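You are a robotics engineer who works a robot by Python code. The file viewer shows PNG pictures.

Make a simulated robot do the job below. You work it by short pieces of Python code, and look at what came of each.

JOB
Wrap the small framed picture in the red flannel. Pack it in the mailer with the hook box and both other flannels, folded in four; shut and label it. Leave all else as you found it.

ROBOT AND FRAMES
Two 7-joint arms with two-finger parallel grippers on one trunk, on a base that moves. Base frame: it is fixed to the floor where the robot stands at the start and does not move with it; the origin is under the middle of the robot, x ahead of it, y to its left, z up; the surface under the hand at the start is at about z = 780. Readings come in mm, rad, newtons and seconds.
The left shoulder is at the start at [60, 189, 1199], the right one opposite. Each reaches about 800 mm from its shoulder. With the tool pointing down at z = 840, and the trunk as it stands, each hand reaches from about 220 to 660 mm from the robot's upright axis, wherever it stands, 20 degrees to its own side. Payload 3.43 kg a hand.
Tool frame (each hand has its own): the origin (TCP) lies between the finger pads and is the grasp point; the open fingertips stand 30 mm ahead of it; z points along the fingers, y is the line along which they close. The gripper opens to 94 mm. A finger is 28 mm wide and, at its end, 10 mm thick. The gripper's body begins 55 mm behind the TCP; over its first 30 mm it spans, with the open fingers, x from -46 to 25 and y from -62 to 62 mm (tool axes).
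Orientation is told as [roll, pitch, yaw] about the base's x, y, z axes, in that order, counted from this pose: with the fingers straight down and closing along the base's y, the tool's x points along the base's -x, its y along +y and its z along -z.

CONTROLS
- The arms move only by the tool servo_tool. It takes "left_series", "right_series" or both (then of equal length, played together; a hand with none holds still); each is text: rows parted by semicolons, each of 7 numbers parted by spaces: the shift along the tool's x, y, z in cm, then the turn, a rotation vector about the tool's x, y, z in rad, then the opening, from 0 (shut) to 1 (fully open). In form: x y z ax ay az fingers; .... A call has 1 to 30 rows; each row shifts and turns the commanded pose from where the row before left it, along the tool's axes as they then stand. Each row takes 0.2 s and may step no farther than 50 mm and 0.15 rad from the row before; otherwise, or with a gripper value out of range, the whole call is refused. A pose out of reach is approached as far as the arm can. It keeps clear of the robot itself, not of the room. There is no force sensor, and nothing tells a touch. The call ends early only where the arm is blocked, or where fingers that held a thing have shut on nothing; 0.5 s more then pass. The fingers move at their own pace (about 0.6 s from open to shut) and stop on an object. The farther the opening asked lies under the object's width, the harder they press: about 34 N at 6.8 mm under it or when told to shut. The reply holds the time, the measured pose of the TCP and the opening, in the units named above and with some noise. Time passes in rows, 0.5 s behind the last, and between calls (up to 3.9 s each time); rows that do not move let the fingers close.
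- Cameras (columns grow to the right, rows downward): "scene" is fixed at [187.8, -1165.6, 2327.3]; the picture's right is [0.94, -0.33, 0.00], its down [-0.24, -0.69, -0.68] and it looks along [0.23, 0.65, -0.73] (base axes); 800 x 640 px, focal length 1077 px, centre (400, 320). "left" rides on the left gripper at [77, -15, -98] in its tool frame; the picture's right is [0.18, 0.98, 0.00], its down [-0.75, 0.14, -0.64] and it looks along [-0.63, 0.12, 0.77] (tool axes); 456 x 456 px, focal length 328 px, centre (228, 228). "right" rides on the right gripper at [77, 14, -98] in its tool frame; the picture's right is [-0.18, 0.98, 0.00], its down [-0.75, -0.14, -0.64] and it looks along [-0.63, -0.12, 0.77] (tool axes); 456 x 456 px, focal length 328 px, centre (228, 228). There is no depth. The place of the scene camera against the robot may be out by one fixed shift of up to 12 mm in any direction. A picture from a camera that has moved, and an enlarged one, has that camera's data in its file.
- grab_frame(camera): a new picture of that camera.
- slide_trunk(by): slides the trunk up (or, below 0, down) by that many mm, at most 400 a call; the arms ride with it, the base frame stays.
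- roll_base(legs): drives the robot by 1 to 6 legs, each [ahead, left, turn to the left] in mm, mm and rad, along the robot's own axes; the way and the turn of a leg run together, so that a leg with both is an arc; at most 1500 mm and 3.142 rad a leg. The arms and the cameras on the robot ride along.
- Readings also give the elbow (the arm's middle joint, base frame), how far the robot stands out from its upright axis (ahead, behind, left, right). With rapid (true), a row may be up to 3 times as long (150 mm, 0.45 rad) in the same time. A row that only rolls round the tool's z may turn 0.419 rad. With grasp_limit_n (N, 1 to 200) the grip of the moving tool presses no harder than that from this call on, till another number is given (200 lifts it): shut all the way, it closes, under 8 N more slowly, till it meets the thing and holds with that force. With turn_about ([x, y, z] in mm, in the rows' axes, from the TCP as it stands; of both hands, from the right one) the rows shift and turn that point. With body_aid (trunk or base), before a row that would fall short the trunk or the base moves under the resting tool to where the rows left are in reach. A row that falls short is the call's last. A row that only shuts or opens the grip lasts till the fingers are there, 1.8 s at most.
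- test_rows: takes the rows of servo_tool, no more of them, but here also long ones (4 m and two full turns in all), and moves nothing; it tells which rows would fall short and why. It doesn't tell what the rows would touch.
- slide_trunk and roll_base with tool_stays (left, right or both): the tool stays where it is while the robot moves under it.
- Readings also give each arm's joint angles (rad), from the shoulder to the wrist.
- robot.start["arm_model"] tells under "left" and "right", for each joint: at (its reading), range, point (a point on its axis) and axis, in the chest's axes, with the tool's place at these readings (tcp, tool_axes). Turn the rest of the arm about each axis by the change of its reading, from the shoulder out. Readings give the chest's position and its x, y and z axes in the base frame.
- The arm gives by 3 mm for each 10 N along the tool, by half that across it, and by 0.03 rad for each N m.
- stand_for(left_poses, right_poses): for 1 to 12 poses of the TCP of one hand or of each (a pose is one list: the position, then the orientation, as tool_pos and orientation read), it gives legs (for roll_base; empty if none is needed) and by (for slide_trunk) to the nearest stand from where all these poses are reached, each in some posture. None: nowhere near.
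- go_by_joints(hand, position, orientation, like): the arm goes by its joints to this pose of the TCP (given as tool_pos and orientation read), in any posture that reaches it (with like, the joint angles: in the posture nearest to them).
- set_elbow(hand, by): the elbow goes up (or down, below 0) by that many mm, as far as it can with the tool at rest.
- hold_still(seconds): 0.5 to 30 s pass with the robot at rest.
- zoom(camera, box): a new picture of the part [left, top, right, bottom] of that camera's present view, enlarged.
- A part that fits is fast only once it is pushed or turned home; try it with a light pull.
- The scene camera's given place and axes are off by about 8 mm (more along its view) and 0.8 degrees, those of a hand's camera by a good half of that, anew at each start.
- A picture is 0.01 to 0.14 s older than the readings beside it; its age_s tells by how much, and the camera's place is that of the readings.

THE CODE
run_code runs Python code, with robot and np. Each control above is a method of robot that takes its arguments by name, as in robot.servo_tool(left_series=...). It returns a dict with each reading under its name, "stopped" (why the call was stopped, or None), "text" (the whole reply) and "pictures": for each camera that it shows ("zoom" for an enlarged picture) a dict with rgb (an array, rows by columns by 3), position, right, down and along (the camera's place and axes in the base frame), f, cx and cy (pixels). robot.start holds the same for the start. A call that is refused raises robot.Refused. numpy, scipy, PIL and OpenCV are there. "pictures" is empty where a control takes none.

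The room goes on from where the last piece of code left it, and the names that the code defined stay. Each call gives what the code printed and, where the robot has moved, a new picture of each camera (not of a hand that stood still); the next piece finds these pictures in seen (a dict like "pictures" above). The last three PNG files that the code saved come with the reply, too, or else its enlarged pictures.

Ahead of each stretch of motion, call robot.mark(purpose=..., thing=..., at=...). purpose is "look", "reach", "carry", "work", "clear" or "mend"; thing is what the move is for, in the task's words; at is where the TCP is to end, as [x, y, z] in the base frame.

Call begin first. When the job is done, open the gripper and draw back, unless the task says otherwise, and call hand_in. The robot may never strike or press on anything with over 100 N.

Request:
begin()

```text
The code runs in /workdir/runs/start0.
time: 0.0
left_tool_pos: [362.6, 262.4, 1006.3]
left_orientation: [0.002, -0.005, 0.005]
left_gripper_width: 94.0
left_joint angles: [0.241, 0.283, 0.426, 2.044, 0.002, 0.382, -0.237]
left_elbow: [228.9, 230.1, 1449.0]
right_tool_pos: [354.8, -395.2, 1017.6]
right_orientation: [0.0, 0.0, -0.003]
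right_gripper_width: 94.0
right_joint angles: [0.613, 0.326, 0.461, 1.808, 0.002, 0.545, -0.611]
right_elbow: [214.0, -296.9, 1437.1]
trunk travel left (down, up): [-771.0, 219.0]
robot x, y, heading: [2.7, -3.4, -0.001]
stands out: [410.0, 230.0, 320.0, 460.0]
chest position: [1.5, -0.5, 1198.6]
chest axes: [[1.0, 0.0, -0.0013], [0.0, 1.0, 0.0004], [0.0013, -0.0004, 1.0]]
at 0 s; pictures: scene, right, left
```

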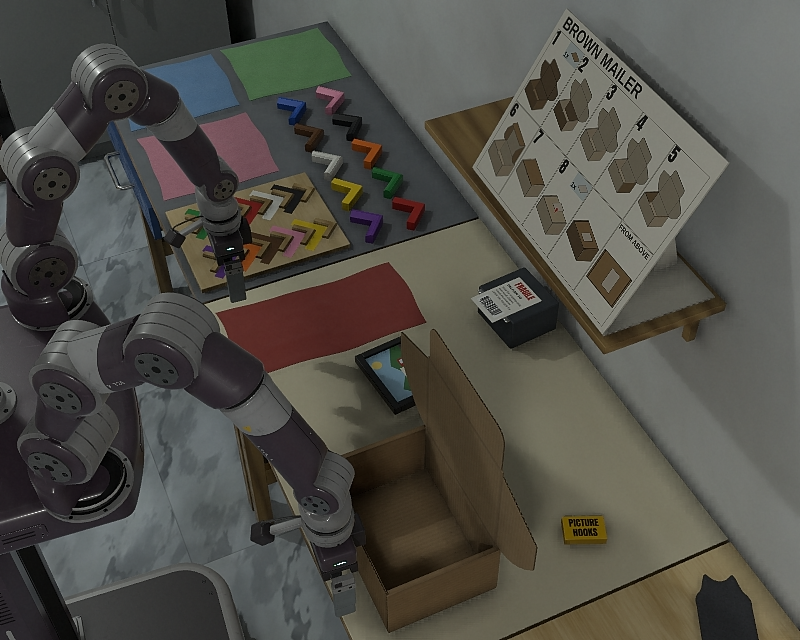

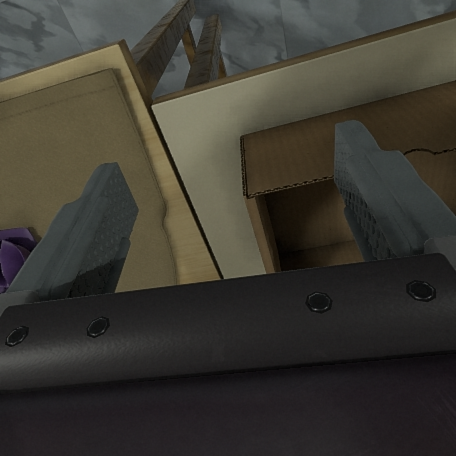

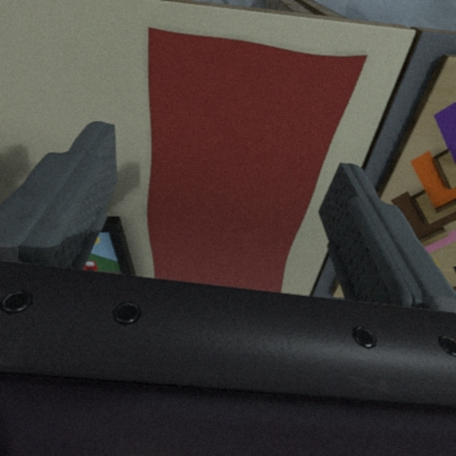

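```python
from PIL import Image
import cv2, json
print(robot.start.keys())
def sv(p,name): Image.fromarray(p['rgb']).save(name)
r=robot.zoom(camera='scene',box=[460,0,740,340]); sv(r['pictures']['zoom'],'z1.png'); print({k:v for k,v in r['pictures']['zoom'].items() if k!='rgb'}, r['pictures']['zoom']['rgb'].shape)
r=robot.zoom(camera='scene',box=[320,310,560,640]); sv(r['pictures']['zoom'],'z2.png')
r=robot.zoom(camera='scene',box=[100,10,400,260]); sv(r['pictures']['zoom'],'z3.png')
print(json.dumps(robot.start['arm_model'],default=str))
```

```text
dict_keys(['stopped', 'text', 'time', 'left_tool_pos', 'left_orientation', 'left_gripper_width', 'left_joint angles', 'left_elbow', 'right_tool_pos', 'right_orientation', 'right_gripper_width', 'right_joint angles', 'right_elbow', 'trunk travel left (down, up)', 'robot x, y, heading', 'stands out', 'chest position', 'chest axes', 'pictures', 'arm_model'])
{'position': array([  187.8, -1165.6,  2327.3]), 'right': array([ 0.9442, -0.3292,  0.    ]), 'down': array([-0.2403, -0.6891, -0.6837]), 'along': array([ 0.2251,  0.6455, -0.7298]), 'f': 2027.8, 'cx': 47.1, 'cy': 602.4, 'age_s': 0.032} (640, 800, 3)
{"left": {"at": [0.24103, 0.28344, 0.42569, 2.04291, 0.00175, 0.3824, -0.23702], "range": [[-2.25147, 2.25147], [-0.31416, 2.70526], [-0.45379, 1.65806], [0.03491, 2.56563], [-2.86234, 2.86234], [-2.00713, 0.95993], [-3.00197, 3.00197]], "point": [[58.6, 189.2, -99.6], [58.4, 189.3, 0.4], [101.4, 199.9, 152.9], [227.2, 230.9, 250.9], [290.3, 246.4, 184.1], [358.4, 263.0, 14.1], [359.0, 263.1, -55.9]], "axis": [[-0.0013, 0.0004, 1.0], [-0.2387, 0.9711, -0.0007], [-0.2387, 0.9711, -0.0007], [-0.2387, 0.9711, -0.0007], [-0.37, -0.0903, 0.9246], [-0.2402, 0.9707, -0.0013], [-0.0084, -0.0007, 1.0]], "slides": [false, false, false,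 false, false, false, false], "tcp": [360.1, 263.2, -190.9], "tool_axes": [[-0.9999, -0.0055, -0.0084], [-0.0055, 1.0, 0.0007], [0.0084, 0.0007, -1.0]]}, "right": {"at": [0.61279, 0.32585, 0.46042, 1.80834, 0.00192, 0.54524, -0.61069], "range": [[-2.25147, 2.25147], [-0.31416, 2.70526], [-0.45379, 1.65806], [0.03491, 2.56563], [-2.86234, 2.86234], [-2.00713, 0.95993], [-3.00197, 3.00197]], "point": [[58.6, -188.4, -99.4], [58.4, -188.4, 0.6], [99.8, -217.5, 151.0], [211.7, -296.2, 238.8], [272.8, -339.2, 183.0], [351.3, -394.2, 26.1], [351.5, -394.3, -43.9]], "axis": [[0.0013, -0.0004, -1.0], [0.5751, 0.8181, 0.0004], [0.5751, 0.8181, 0.0004], [0.5751, 0.8181, 0.0004], [0.4266, -0.2994, -0.8534], [0.5765, 0.8171, 0.0014], [0.0032, -0.0005, -1.0]], "slides": [false, false, false, false, false, false, false], "tcp": [351.9, -394.4, -178.9], "tool_axes": [[-1.0, 0.0037, -0.0032], [0.0037, 1.0, -0.0005], [0.0032, -0.0005, -1.0]]}}
at 0 s; pictures: z1.png, z2.png, z3.png
```

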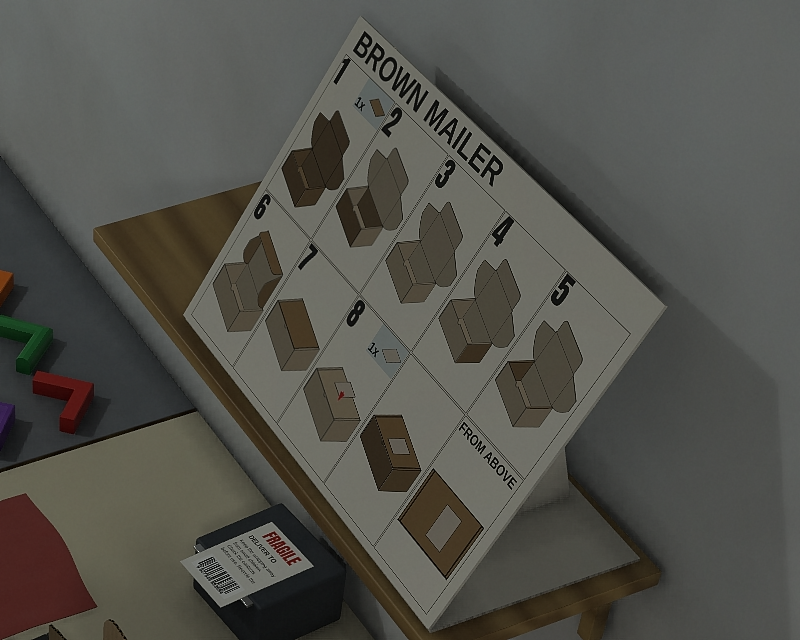

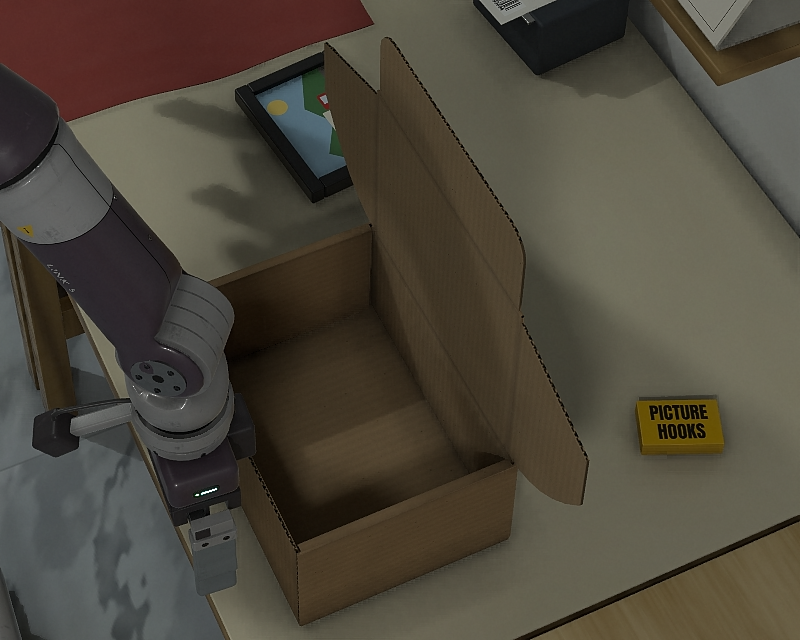

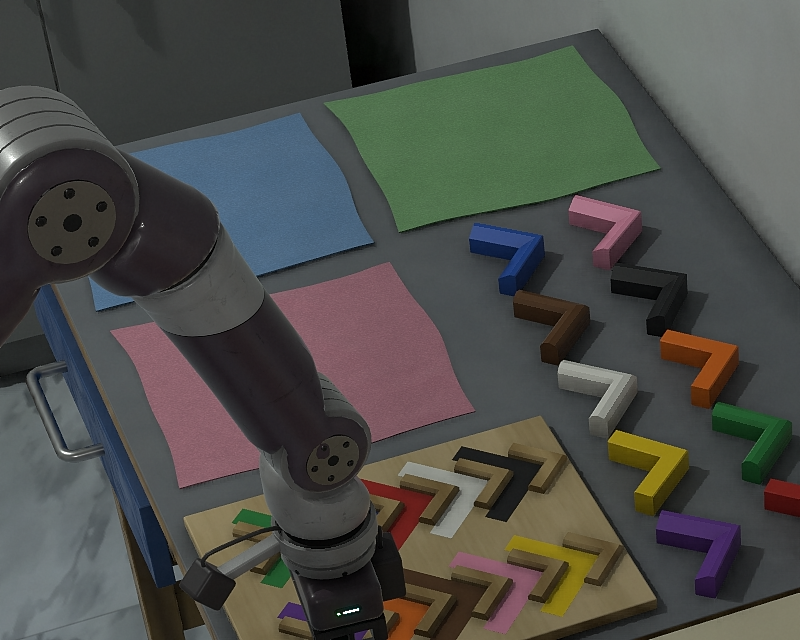

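```python
def Z(cam,box,name):
    r=robot.zoom(camera=cam,box=box); p=r['pictures']['zoom']; sv(p,name); return p
Z('scene',[505,30,645,170],'z1.png');Z('scene',[570,100,710,240],'z2.png');Z('scene',[470,110,650,330],'z3.png')
```

```text
at 0 s; pictures: z1.png, z2.png, z3.png
```

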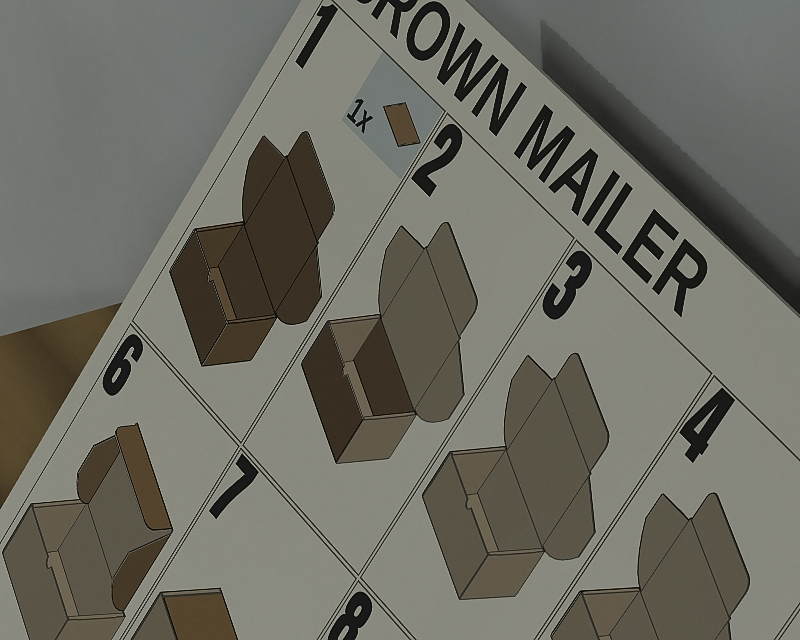

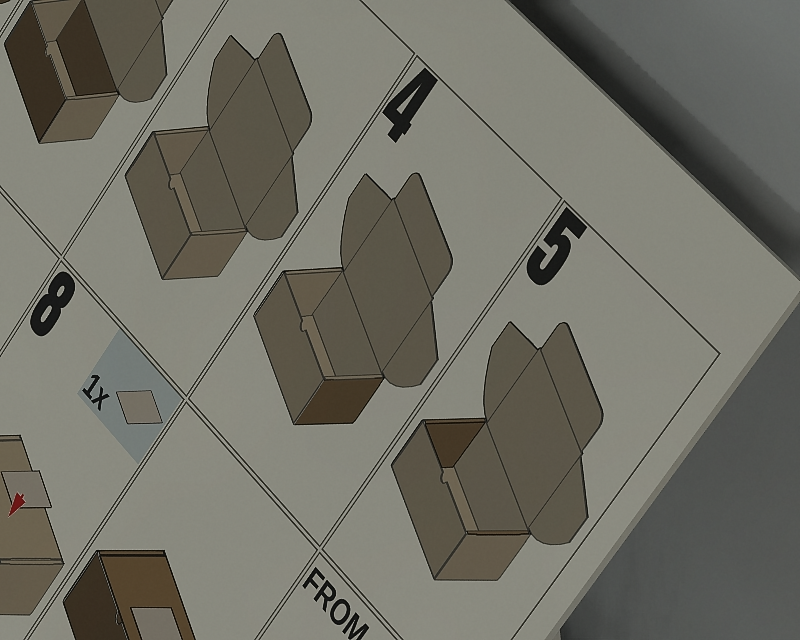

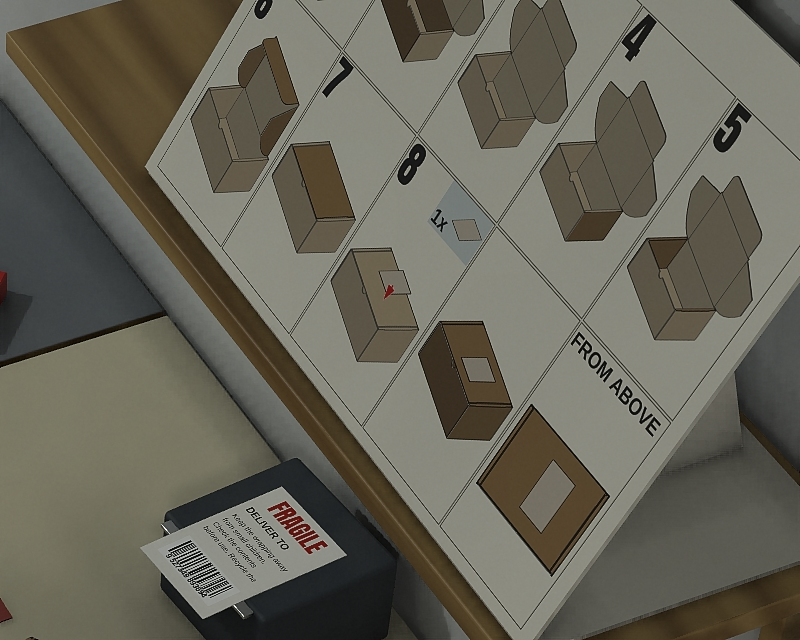

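```python
Z('scene',[200,230,460,430],'z1.png');Z('scene',[450,245,580,360],'z2.png');Z('scene',[500,480,800,640],'z3.png')
```

```text
at 0 s; pictures: z1.png, z2.png, z3.png
```

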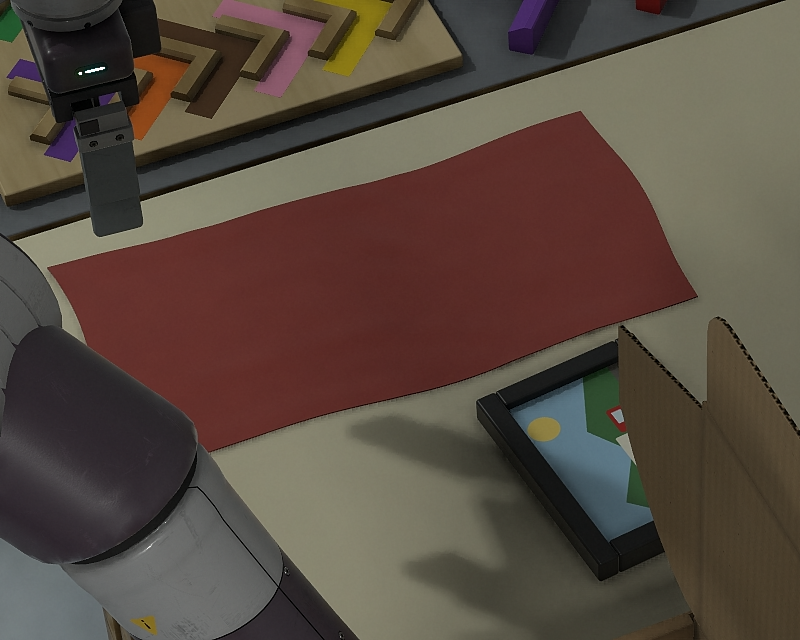

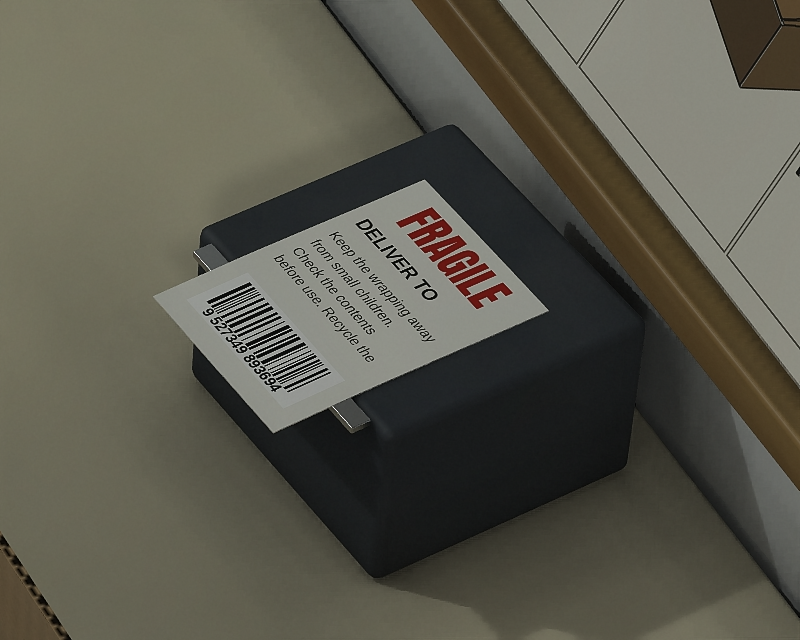

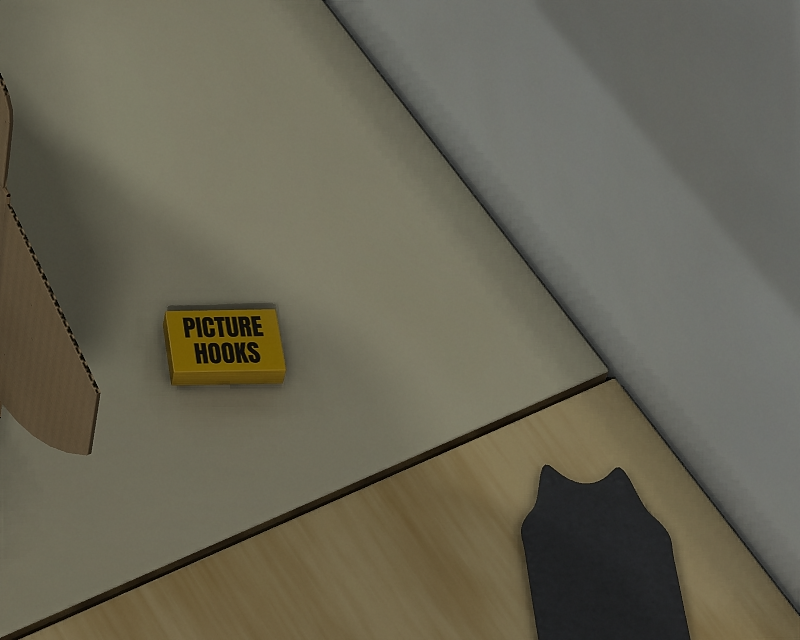

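```python
S0=robot.start['pictures']
def ray(p,u,v):
    d=np.array(p['along'])+np.array(p['right'])*(u-p['cx'])/p['f']+np.array(p['down'])*(v-p['cy'])/p['f']
    return np.array(p['position'],float),d/np.linalg.norm(d)
def hit(p,u,v,z=780):
    o,d=ray(p,u,v); return o+d*(z-o[2])/d[2]
def proj(p,X):
    d=np.array(X,float)-np.array(p['position']); w=d@np.array(p['along'])
    return np.array([p['cx']+p['f']*(d@np.array(p['right']))/w,p['cy']+p['f']*(d@np.array(p['down']))/w])
np.set_printoptions(precision=1,suppress=True,linewidth=160)
pz=Z('scene',[100,10,400,260],'z0.png')
for n,pts in dict(green=[(325,102),(574,46),(661,168),(399,231)],blue=[(301,114),(374,243),(97,309)],pink=[(111,330),(391,263),(474,411),(181,486)],table=[(598,30),(45,290)]).items():
    print(n,[hit(pz,*q) for q in pts])
pz=Z('scene',[200,230,460,430],'z0.png')
print('red',[hit(pz,*q) for q in [(48,267),(581,111),(697,296),(212,451)]])
print('pic',[hit(pz,*q,795) for q in [(477,400),(600,567),(617,342)]])
Z('scene',[215,15,365,115],'z1.png');Z('scene',[115,45,255,140],'z2.png');Z('scene',[130,105,290,210],'z3.png')
```

```text
green [array([ 543.1, 1254. ,  780. ]), array([ 808.3, 1271. ,  780. ]), array([ 827.2, 1032.7,  780. ]), array([ 560.8, 1015.3,  780. ])]
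blue [array([ 515.7, 1240.8,  780. ]), array([ 533.9, 1004.3,  780. ]), array([269.3, 988.1, 780. ])]
pink [array([276.1, 952.5, 780. ]), array([541.6, 968.1, 780. ]), array([558.9, 730.6, 780. ]), array([295.4, 715.1, 780. ])]
table [array([ 840.4, 1292.1,  780. ]), array([ 228.6, 1032.9,  780. ])]
red [array([326.7, 341.7, 780. ]), array([697.3, 365.9, 780. ]), array([712.3, 180.2, 780. ]), array([387.4, 156.2, 780. ])]
pic [array([549.5, 129.6, 795. ]), array([578.3, -18.4, 795. ]), array([646.5, 146.7, 795. ])]
at 0 s; pictures: z1.png, z2.png, z3.png
```

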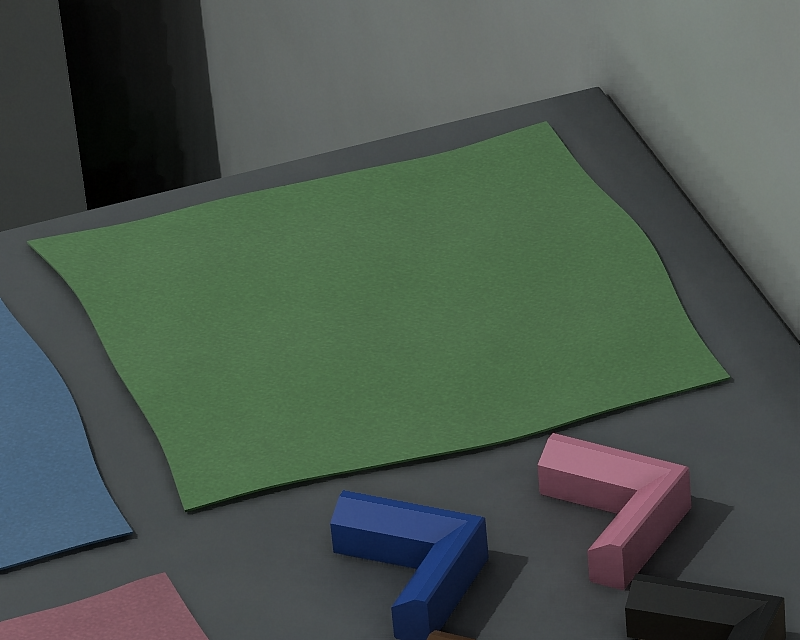

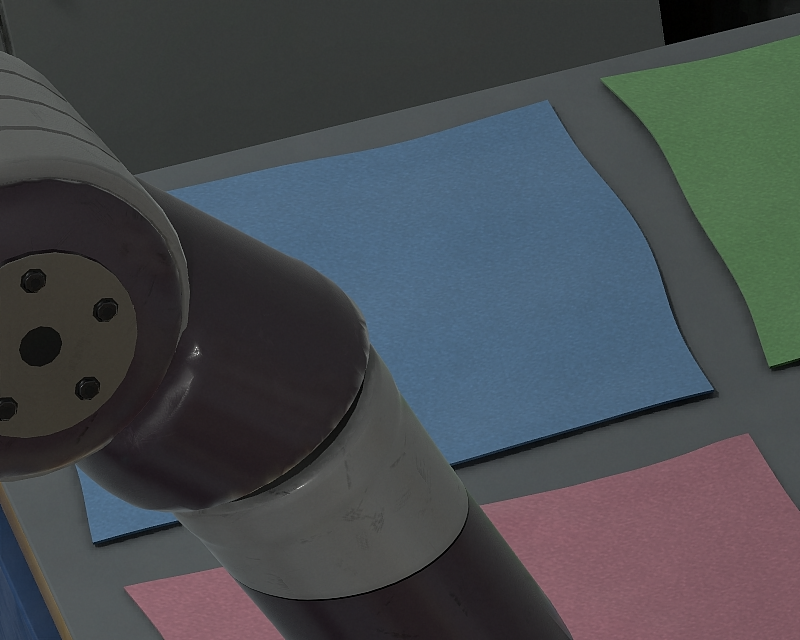

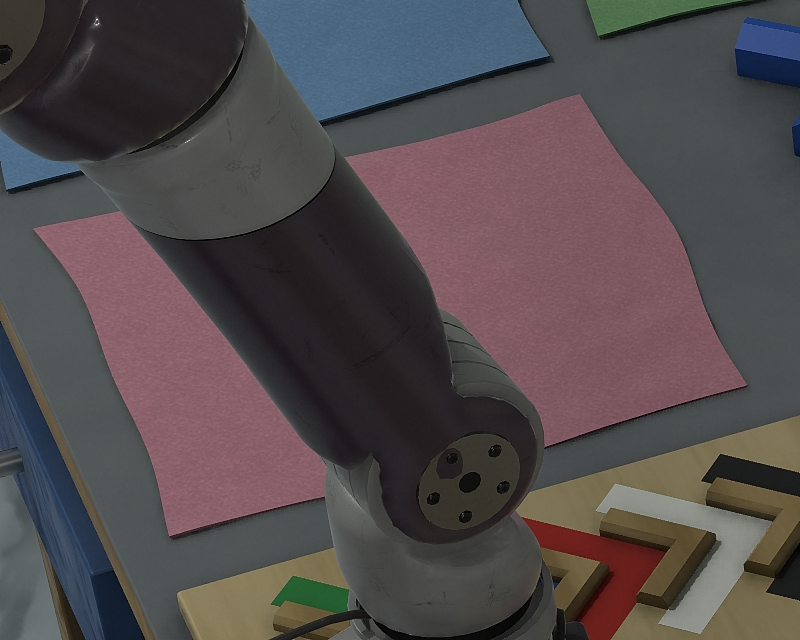

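```python
Z('scene',[310,250,443,357],'z1.png');Z('right',[0,0,280,330],'z2.png');Z('left',[130,0,456,300],'z3.png')
```

```text
at 0 s; pictures: z1.png, z2.png, z3.png
```

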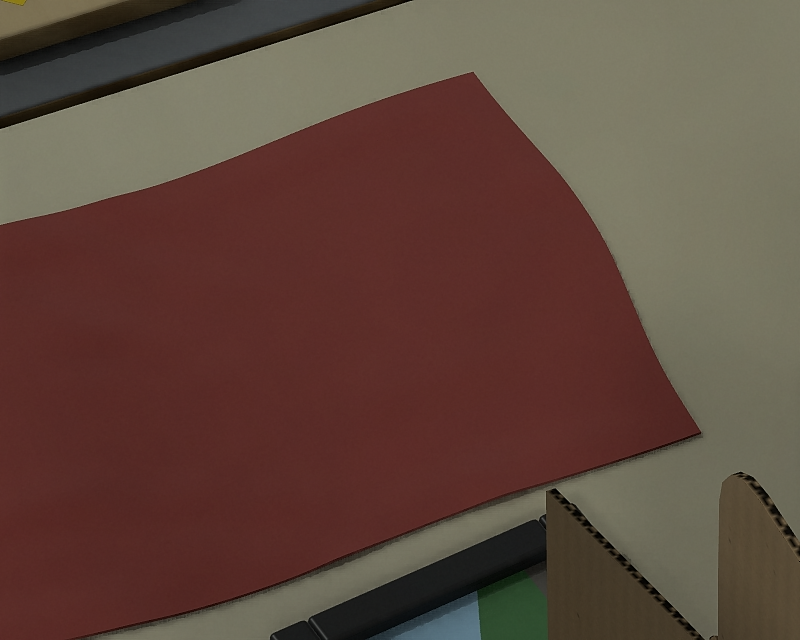

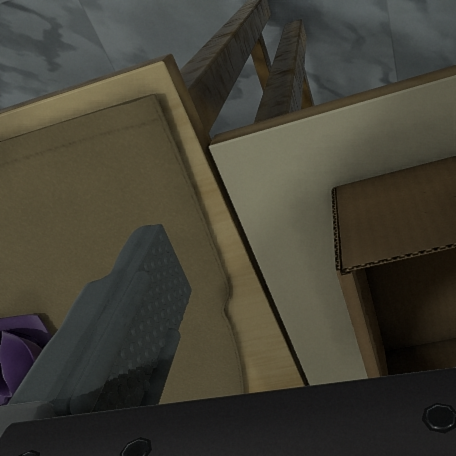

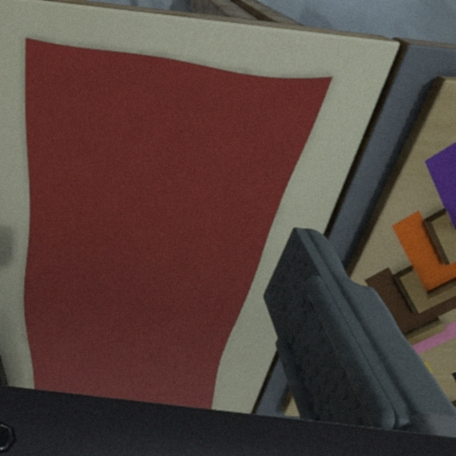

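```python
for c in ['left','right']:
    print(c,{k:v for k,v in S0[c].items() if k!='rgb'})
def gamma(p,g=0.6):
    return (255*(p['rgb']/255.)**g).astype(np.uint8)
def ZG(cam,box,name,g=0.6):
    r=robot.zoom(camera=cam,box=box); p=r['pictures']['zoom']; Image.fromarray(gamma(p,g)).save(name); return p
L=S0['left'];R=S0['right'];SC=S0['scene']
print('red L',hit(L,148.5,28),hit(L,367,55.5),'table corner',hit(L,415.5,29), hit(L,200,3))
print('R table corner',hit(R,151.5,104),hit(R,455,21),hit(R,221,277))
print('R box',hit(R,243,136),hit(R,248,197,880))
print('scene table',[hit(SC,*q) for q in [(478,218),(728,540),(495,638),(207,303),(345,620)]])
pa=ZG('scene',[320,410,540,640],'z1.png');pb=ZG('scene',[380,315,550,585],'z2.png');pc=ZG('right',[220,60,456,290],'z3.png')
```

```text
left {'position': array([ 285.3,  246.5, 1104.4]), 'right': array([-0.2,  1. , -0. ]), 'down': array([0.7, 0.1, 0.6]), 'along': array([ 0.6,  0.1, -0.8]), 'f': 328.3, 'cx': 228.0, 'cy': 228.0, 'age_s': 0.041}
right {'position': array([ 277.8, -379.6, 1115.6]), 'right': array([ 0.2,  1. , -0. ]), 'down': array([ 0.8, -0.1,  0.6]), 'along': array([ 0.6, -0.1, -0.8]), 'f': 328.3, 'cx': 228.0, 'cy': 228.0, 'age_s': 0.032}
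red L [348.2 189.3 780. ] [332.6 382.3 780. ] table corner [305.6 413.6 780. ] [322.3 230.1 780. ]
R table corner [ 378.6 -478.   780. ] [ 359.8 -193.8  780. ] [ 647.9 -461.4  780. ]
R box [ 429.8 -392.4  780. ] [ 440.6 -393.2  880. ]
scene table [array([923.5, 432.5, 780. ]), array([1012.7, -445.6,  780. ]), array([ 582.1, -479.6,  780. ]), array([316.4, 373.8, 780. ]), array([ 372.7, -374.6,  780. ])]
at 0 s; pictures: z1.png, z2.png, z3.png
```

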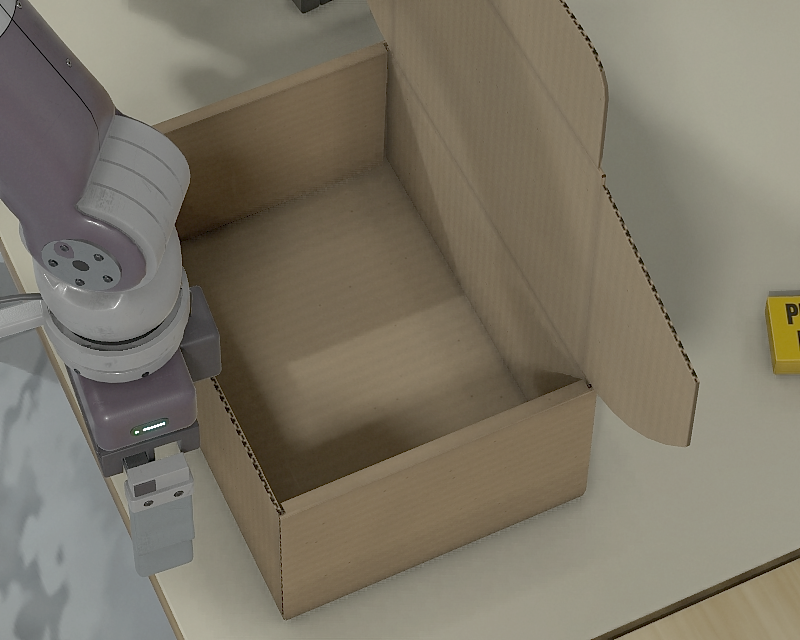

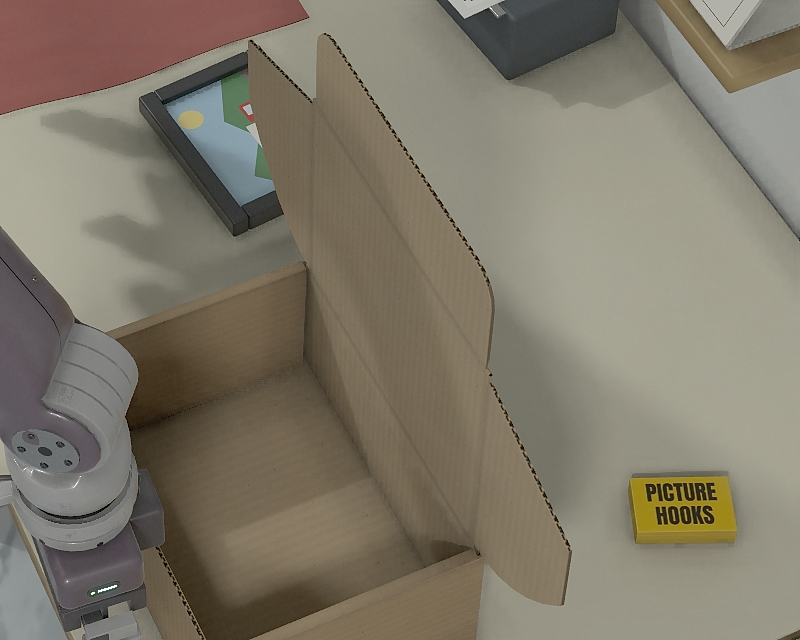

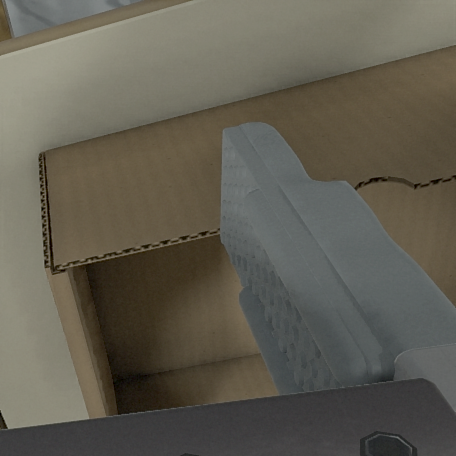

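```python
from scipy.spatial.transform import Rotation as Rot
R0=np.diag([-1.,1,-1])
def Rof(o): return Rot.from_euler('xyz',o).as_matrix()@R0
def oof(Rm): return Rot.from_matrix(Rm@R0.T).as_euler('xyz')
def draw(p,pts,name,g=0.6,lines=()):
    im=gamma(p,g).copy()
    for X in pts:
        u,v=proj(p,X); cv2.circle(im,(int(round(u)),int(round(v))),3,(0,255,0),1)
    for ln in lines:
        for a,b in zip(ln[:-1],ln[1:]):
            cv2.line(im,tuple(int(round(t)) for t in proj(p,a)),tuple(int(round(t)) for t in proj(p,b)),(0,255,255),1)
    Image.fromarray(im).save(name)
p1=ZG('scene',[190,240,290,320],'z1.png');p2=ZG('scene',[310,560,410,640],'z2.png');p3=ZG('left',[60,190,180,310],'z3.png')
for p in (p1,p2,p3): print(p['f'],p['cx'],p['cy'])
```

```text
8618.3 1680.0 640.0
8618.3 720.0 -1920.0
1247.6 638.4 144.4
at 0 s; pictures: z1.png, z2.png, z3.png
```

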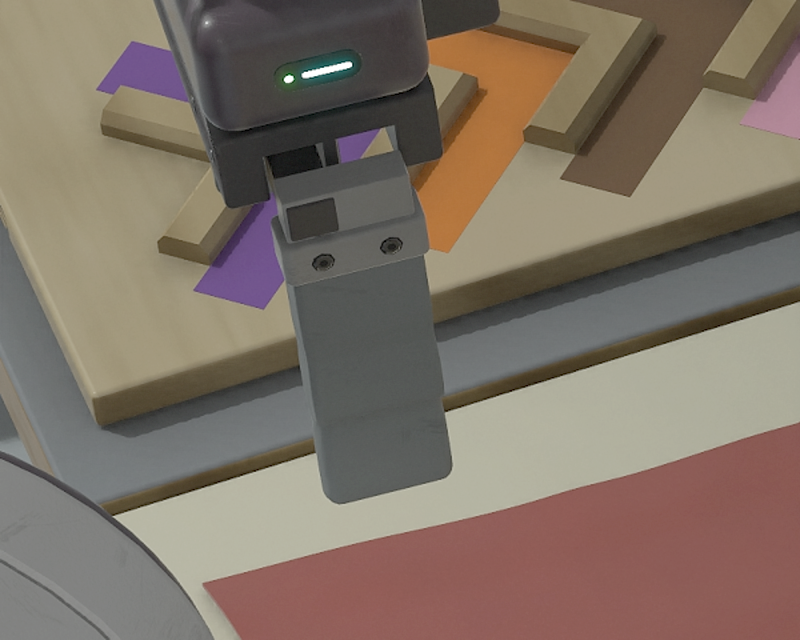

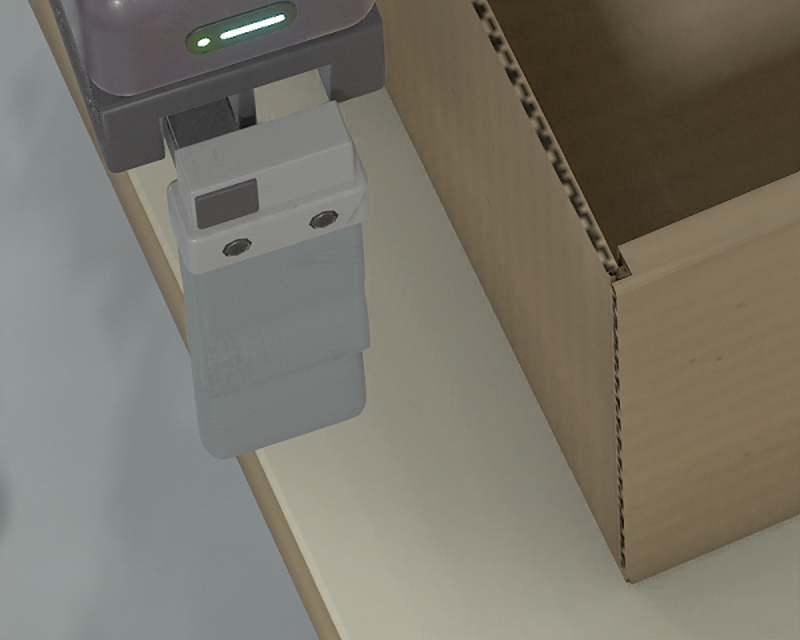

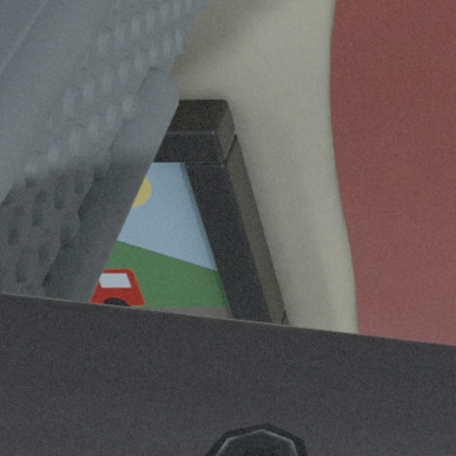

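```python
from scipy.optimize import least_squares
CORR={c:np.zeros(6) for c in ['scene','left','right']}
def strip(p): return {k:v for k,v in p.items() if k!='rgb'}
def corr(p,c,x=None):
    x=CORR[c] if x is None else x
    M=np.array([p['right'],p['down'],p['along']],float).T
    U,_,Vt=np.linalg.svd(M); M=U@Vt
    M2=M@Rot.from_rotvec(x[:3]).as_matrix()
    q=dict(p); q['position']=np.array(p['position'],float)+M@x[3:6]; q['right'],q['down'],q['along']=M2.T
    return q
OBS=[]; PTS={}  # PTS: name->(xyz0, sigma xyz, ontable flag)
def pt(n,X,s=(1e3,1e3,1e3),tab=None): PTS[n]=(np.array(X,float),np.array(s,float),tab)
def ob(c,p,uv,n,s=1.0): OBS.append((c,strip(p),np.array(uv,float),n,s))
ZT=780.
SOL={}
def solve(verbose=True):
    global ZT
    names=list(PTS); cams=['scene','left','right']
    x0=np.concatenate([CORR[c] for c in cams]+[[ZT]]+[SOL.get(n,PTS[n][0]) for n in names])
    def res(x):
        r=[]
        for i,c in enumerate(cams):
            sg=np.array([.010]*3+[10,10,14]) if c=='scene' else np.array([.006]*3+[3,3,4])
            r+=list(x[6*i:6*i+6]/sg)
        r.append((x[18]-780)/6)
        P={n:x[19+3*i:22+3*i] for i,n in enumerate(names)}
        for n in names:
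            X0,s,tab=PTS[n]; r+=list((P[n]-X0)/s)
            if tab is not None: r.append((P[n][2]-x[18]-tab)/0.7)
        for c,p,uv,n,s in OBS:
            i=cams.index(c); q=corr(p,c,x[6*i:6*i+6]); d=np.linalg.norm(P[n]-q['position'])
            r+=list((proj(q,P[n])-uv)*d/p['f']/s)
        return np.array(r)
    so=least_squares(res,x0,x_scale='jac'); x=so.x
    for i,c in enumerate(cams): CORR[c]=x[6*i:6*i+6]
    ZT=x[18]
    for i,n in enumerate(names): SOL[n]=x[19+3*i:22+3*i]
    if verbose:
        for c in cams: print(c,np.degrees(CORR[c][:3]).round(2).tolist(),CORR[c][3:])
        print('ZT',ZT)
        for c,p,uv,n,s in OBS:
            q=corr(p,c); print(' ',c,n,SOL[n],(proj(q,SOL[n])-uv)*np.linalg.norm(SOL[n]-q['position'])/p['f'])
st=robot.start
def toolpt(r,h,v): return np.array(r[h+'_tool_pos'])+Rof(r[h+'_orientation'])@np.array(v,float)
pt('Ltip',toolpt(st,'left',[0,-55,30]),(3,3,3)); ob('scene',p1,(390,492),'Ltip')
pt('Rtip',toolpt(st,'right',[0,-55,30]),(3,3,3)); ob('scene',p2,(290,440),'Rtip')
pt('redB',[330,380,780],tab=1.5); ob('scene',p1,(203,583),'redB'); ob('left',L,(367,55.5),'redB',1.5)
pt('boxFRb',[430,-392,780],tab=0); ob('scene',p2,(628,581),'boxFRb'); ob('right',pc,(41,153),'boxFRb',1.5)
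pt('boxFRt',[440,-392,880]); ob('scene',p2,(613,282),'boxFRt'); ob('right',pc,(50,271),'boxFRt',1.5)
pt('picNL',[550,160,795]); ob('scene',pb,(139,98),'picNL',2); ob('left',p3,(220,131),'picNL',2)
solve()
```

```text
scene [0.59, -0.01, 0.44] [-1.  -6.5 -7.8]
left [0.02, -0.01, 0.15] [0.4 0.1 0.8]
right [-0.16, 0.1, 0.03] [1.3 2.  0.7]
ZT 782.117271188753
  scene Ltip [360.9 206.  974.4] [ 0.2 -0.3]
  scene Rtip [ 354.5 -450.3  987.5] [ 0. -0.]
  scene redB [332.9 381.8 783.7] [-0.1  0.3]
  left redB [332.9 381.8 783.7] [0.2 0.4]
  scene boxFRb [ 432.9 -392.7  782.1] [-0.1  0.1]
  right boxFRb [ 432.9 -392.7  782.1] [0.2 0.4]
  scene boxFRt [ 431.7 -392.6  898.2] [-0.  0.]
  right boxFRt [ 431.7 -392.6  898.2] [0.1 0.1]
  scene picNL [558.5 163.9 798. ] [ 0.5 -0.7]
  left picNL [558.5 163.9 798. ] [-0.2 -0.8]
at 0 s; pictures: none, as the robot has not moved
```

```python
def H(c,p,u,v,z=None): return hit(corr(p,c),u,v,ZT if z is None else z)
def Hplane(c,p,u,v,P,n):
    o,d=ray(corr(p,c),u,v); return o+d*((np.array(P)-o)@n)/(d@n)
def Hvert(c,p,u,v,xy):
    o,d=ray(corr(p,c),u,v); t=((np.array(xy[:2])-o[:2])@d[:2])/(d[:2]@d[:2]); return o+d*t
print('box bottom FR,BR',H('scene',pa,285,619),H('scene',pa,584,494))
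print('box top FR,BR,BL',H('scene',pa,282,513,898),H('scene',pa,594,388,898),H('scene',pa,387,43,898))
print('inner floor BL',H('scene',pa,386,160,785))
print('notch',H('right',pc,358,187,898),H('right',pc,415,186,898),H('right',pc,455,178,898))
print('pic',H('scene',pb,139,98,798),H('scene',pb,232,223,798),H('scene',pb,247,52,798),H('scene',pb,234,236))
print('pic L',H('left',p3,220,131,798),H('left',p3,268,322,798),H('left',p3,228,100))
print('red',[H('scene',pz,*q) for q in [(48,267),(581,111),(697,296)]],H('left',L,148.5,28))
print('table',[H('scene',SC,*q) for q in [(478,218),(728,540),(495,638),(345,620)]],H('left',L,415.5,29),H('right',R,151.5,104))
ph=ZG('scene',[545,500,625,564],'z1.png');pl=ZG('scene',[455,255,575,351],'z2.png');pp=ZG('scene',[345,325,465,421],'z3.png')
```

```text
box bottom FR,BR [ 433.4 -392.4  782.1] [ 622.4 -376.7  782.1]
box top FR,BR,BL [ 433.6 -391.5  898. ] [ 620.8 -377.1  898. ] [ 597.6 -112.8  898. ]
inner floor BL [ 596.4 -117.8  785. ]
notch [ 415.5 -272.3  898. ] [ 419.1 -251.2  898. ] [ 418.5 -237.2  898. ]
pic [557.7 163.  798. ] [585.6  15.3 798. ] [656.8 181.2 798. ] [586.9  14.7 782.1]
pic L [559.5 164.1 798. ] [648.8 179.  798. ] [559.7 162.7 782.1]
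red [array([333.7, 383.7, 782.1]), array([710.6, 405.9, 782.1]), array([723.9, 215.1, 782.1])] [347.9 190.7 782.1]
table [array([941. , 472.7, 782.1]), array([1021.1, -425.4,  782.1]), array([ 586.2, -457.1,  782.1]), array([ 375.5, -349.1,  782.1])] [306.2 413.3 782.1] [ 381.5 -476.3  782.1]
at 0 s; pictures: z1.png, z2.png, z3.png
```

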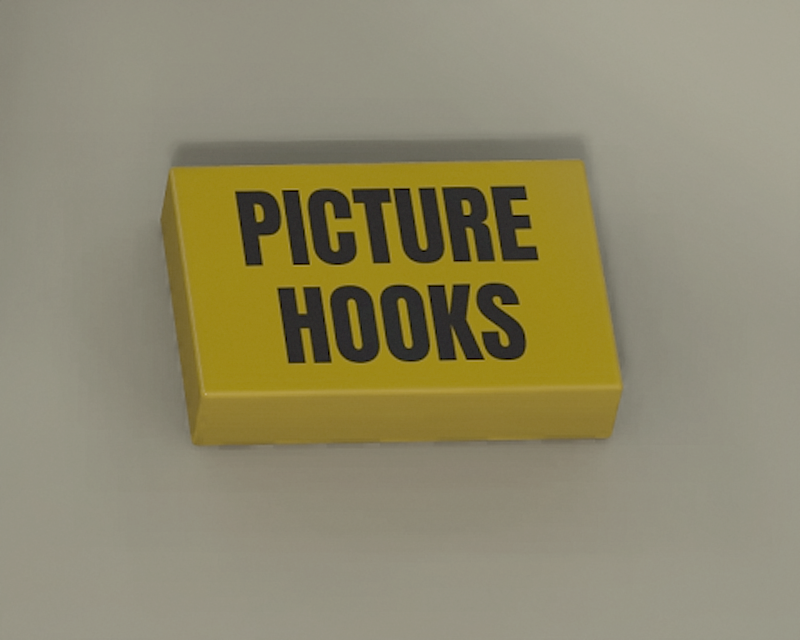

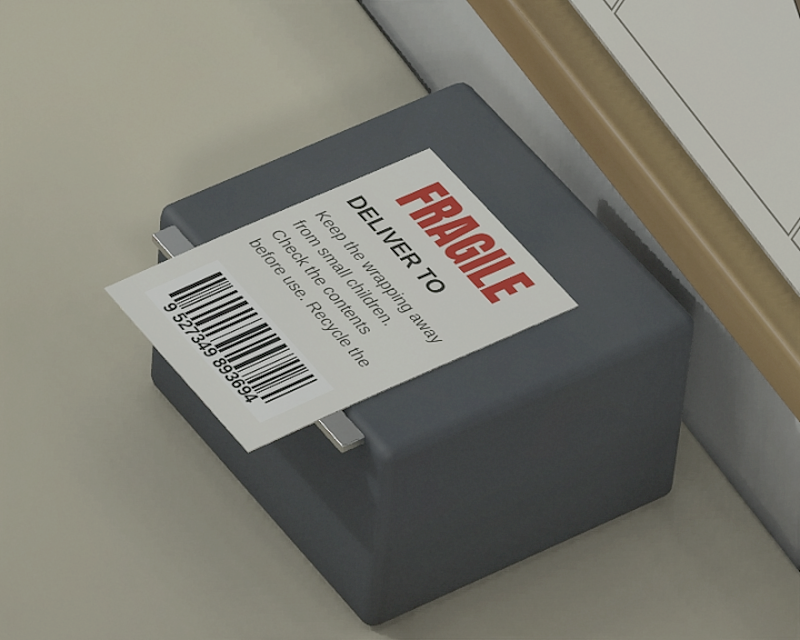

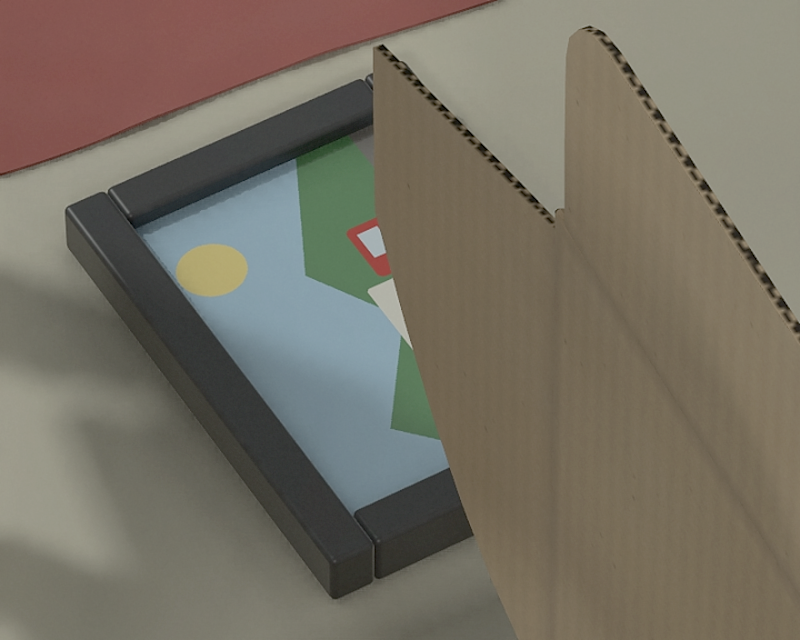

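```python
b=H('scene',pp,334,599); t=Hvert('scene',pp,332,563,b); print('frame corner',b,t)
zf=t[2]
P=[H('scene',pp,*q,zf) for q in [(66,209),(332,563),(372,542),(106,191),(365,78),(374,73),(402,60),(110,189),(135,222)]]
for q in P: print(q)
print(np.linalg.norm(P[0]-P[1]),np.linalg.norm(P[1]-P[2]),np.linalg.norm(P[0]-P[4]),np.linalg.norm(P[0]-P[6]), np.degrees(np.arctan2(*(P[0]-P[1])[[1,0]])))
b=H('scene',ph,193,445); t=Hvert('scene',ph,203,394,b); print('hook',b,t)
HK=[H('scene',ph,*q,t[2]) for q in [(203,394),(624,385),(584,159),(170,167)]]; print(HK,np.mean(HK,0),np.linalg.norm(HK[0]-HK[1]),np.linalg.norm(HK[1]-HK[2]),np.degrees(np.arctan2(*(HK[1]-HK[0])[[1,0]])))
b=H('scene',pl,372,627); t=Hvert('scene',pl,385,455,b); print('disp',b,t)
LB=[H('scene',pl,*q,t[2]) for q in [(104,288),(249,452),(578,304),(430,148)]]; print(LB,np.linalg.norm(LB[0]-LB[1]),np.linalg.norm(LB[1]-LB[2]),np.linalg.norm(LB[2]-LB[3]))
print('bar',[H('scene',pl,*q,t[2]) for q in [(152,236),(342,448),(364,437)]])
# lid
BR=np.array([620.8,-377.1,898]);BL=np.array([597.6,-112.8,898]); ey=(BL-BR)/np.linalg.norm(BL-BR); ex=np.cross(ey,[0,0,1]); print(ex,ey)
for nm,uv,P0 in [('lidTR',(488,372),BR),('lidTL',(314,100),BL)]:
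    X=Hplane('scene',pb,*uv,P0,ey); print(nm,X,(X-P0)@ex,X[2]-898)
pg=Z('scene',[100,10,400,260],'z0.png')
for n,pts in dict(green=[(325,102),(574,46),(661,168),(399,231)],blue=[(301,114),(374,243),(97,309)],pink=[(111,330),(391,263),(474,411),(181,486)],table=[(598,30),(45,290)]).items():
    print(n,[H('scene',pg,*q) for q in pts])
ZG('scene',[225,85,275,125],'z1.png');ZG('scene',[245,125,295,190],'z2.png');ZG('scene',[100,100,180,215],'z3.png')
```

```text
frame corner [586.9  14.  782.1] [586.5  14.1 797.9]
[557.7 163.1 797.9]
[586.5  14.1 797.9]
[599.3  17.4 797.9]
[570.7 165.8 797.9]
[655.8 182.3 797.9]
[658.9 183.3 797.9]
[668.4 185.4 797.9]
[572.1 166.1 797.9]
[574.8 151.6 797.9]
151.71119636942578 13.2371247992413 99.88644687640607 112.8508426595997 100.91598689490141
hook [ 760.6 -341.2  782.1] [ 760.6 -341.2  797.7]
[array([ 760.6, -341.2,  797.7]), array([ 826.8, -363.1,  797.7]), array([ 840.7, -321.3,  797.7]), array([ 774.5, -299.2,  797.7])] [ 800.7 -331.2  797.7] 69.78329858044835 44.083761522389885 -18.31903510843436
disp [852.9  91.9 782.1] [851.8  92.5 854.8]
[array([801.9, 181.8, 854.8]), array([815.8, 106.7, 854.8]), array([928.8, 129. , 854.8]), array([914.9, 203.3, 854.8])] 76.39201846934874 115.13826957809269 75.58502605882306
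bar [array([823.2, 197. , 854.8]), array([841.4,  99.2, 854.8]), array([849. , 101.1, 854.8])]
[ 1.   0.1 -0. ] [-0.1  1.   0. ]
lidTR [ 610.1 -378.  1106.2] -10.718119582738924 208.1992880978762
lidTL [ 601.3 -112.5 1069.5] 3.694877775611967 171.4748475954782
green [array([ 561.4, 1326.4,  782.1]), array([ 832.8, 1341.8,  782.1]), array([ 849.6, 1093.8,  782.1]), array([ 577.4, 1077.9,  782.1])]
blue [array([ 533.2, 1312.9,  782.1]), array([ 549.8, 1066.7,  782.1]), array([ 279.5, 1052.1,  782.1])]
pink [array([ 286.2, 1015. ,  782.1]), array([ 557.4, 1029.1,  782.1]), array([573.1, 782.9, 782.1]), array([304.4, 769. , 782.1])]
table [array([ 865.8, 1363.6,  782.1]), array([ 238.3, 1099. ,  782.1])]
at 0 s; pictures: z1.png, z2.png, z3.png
```

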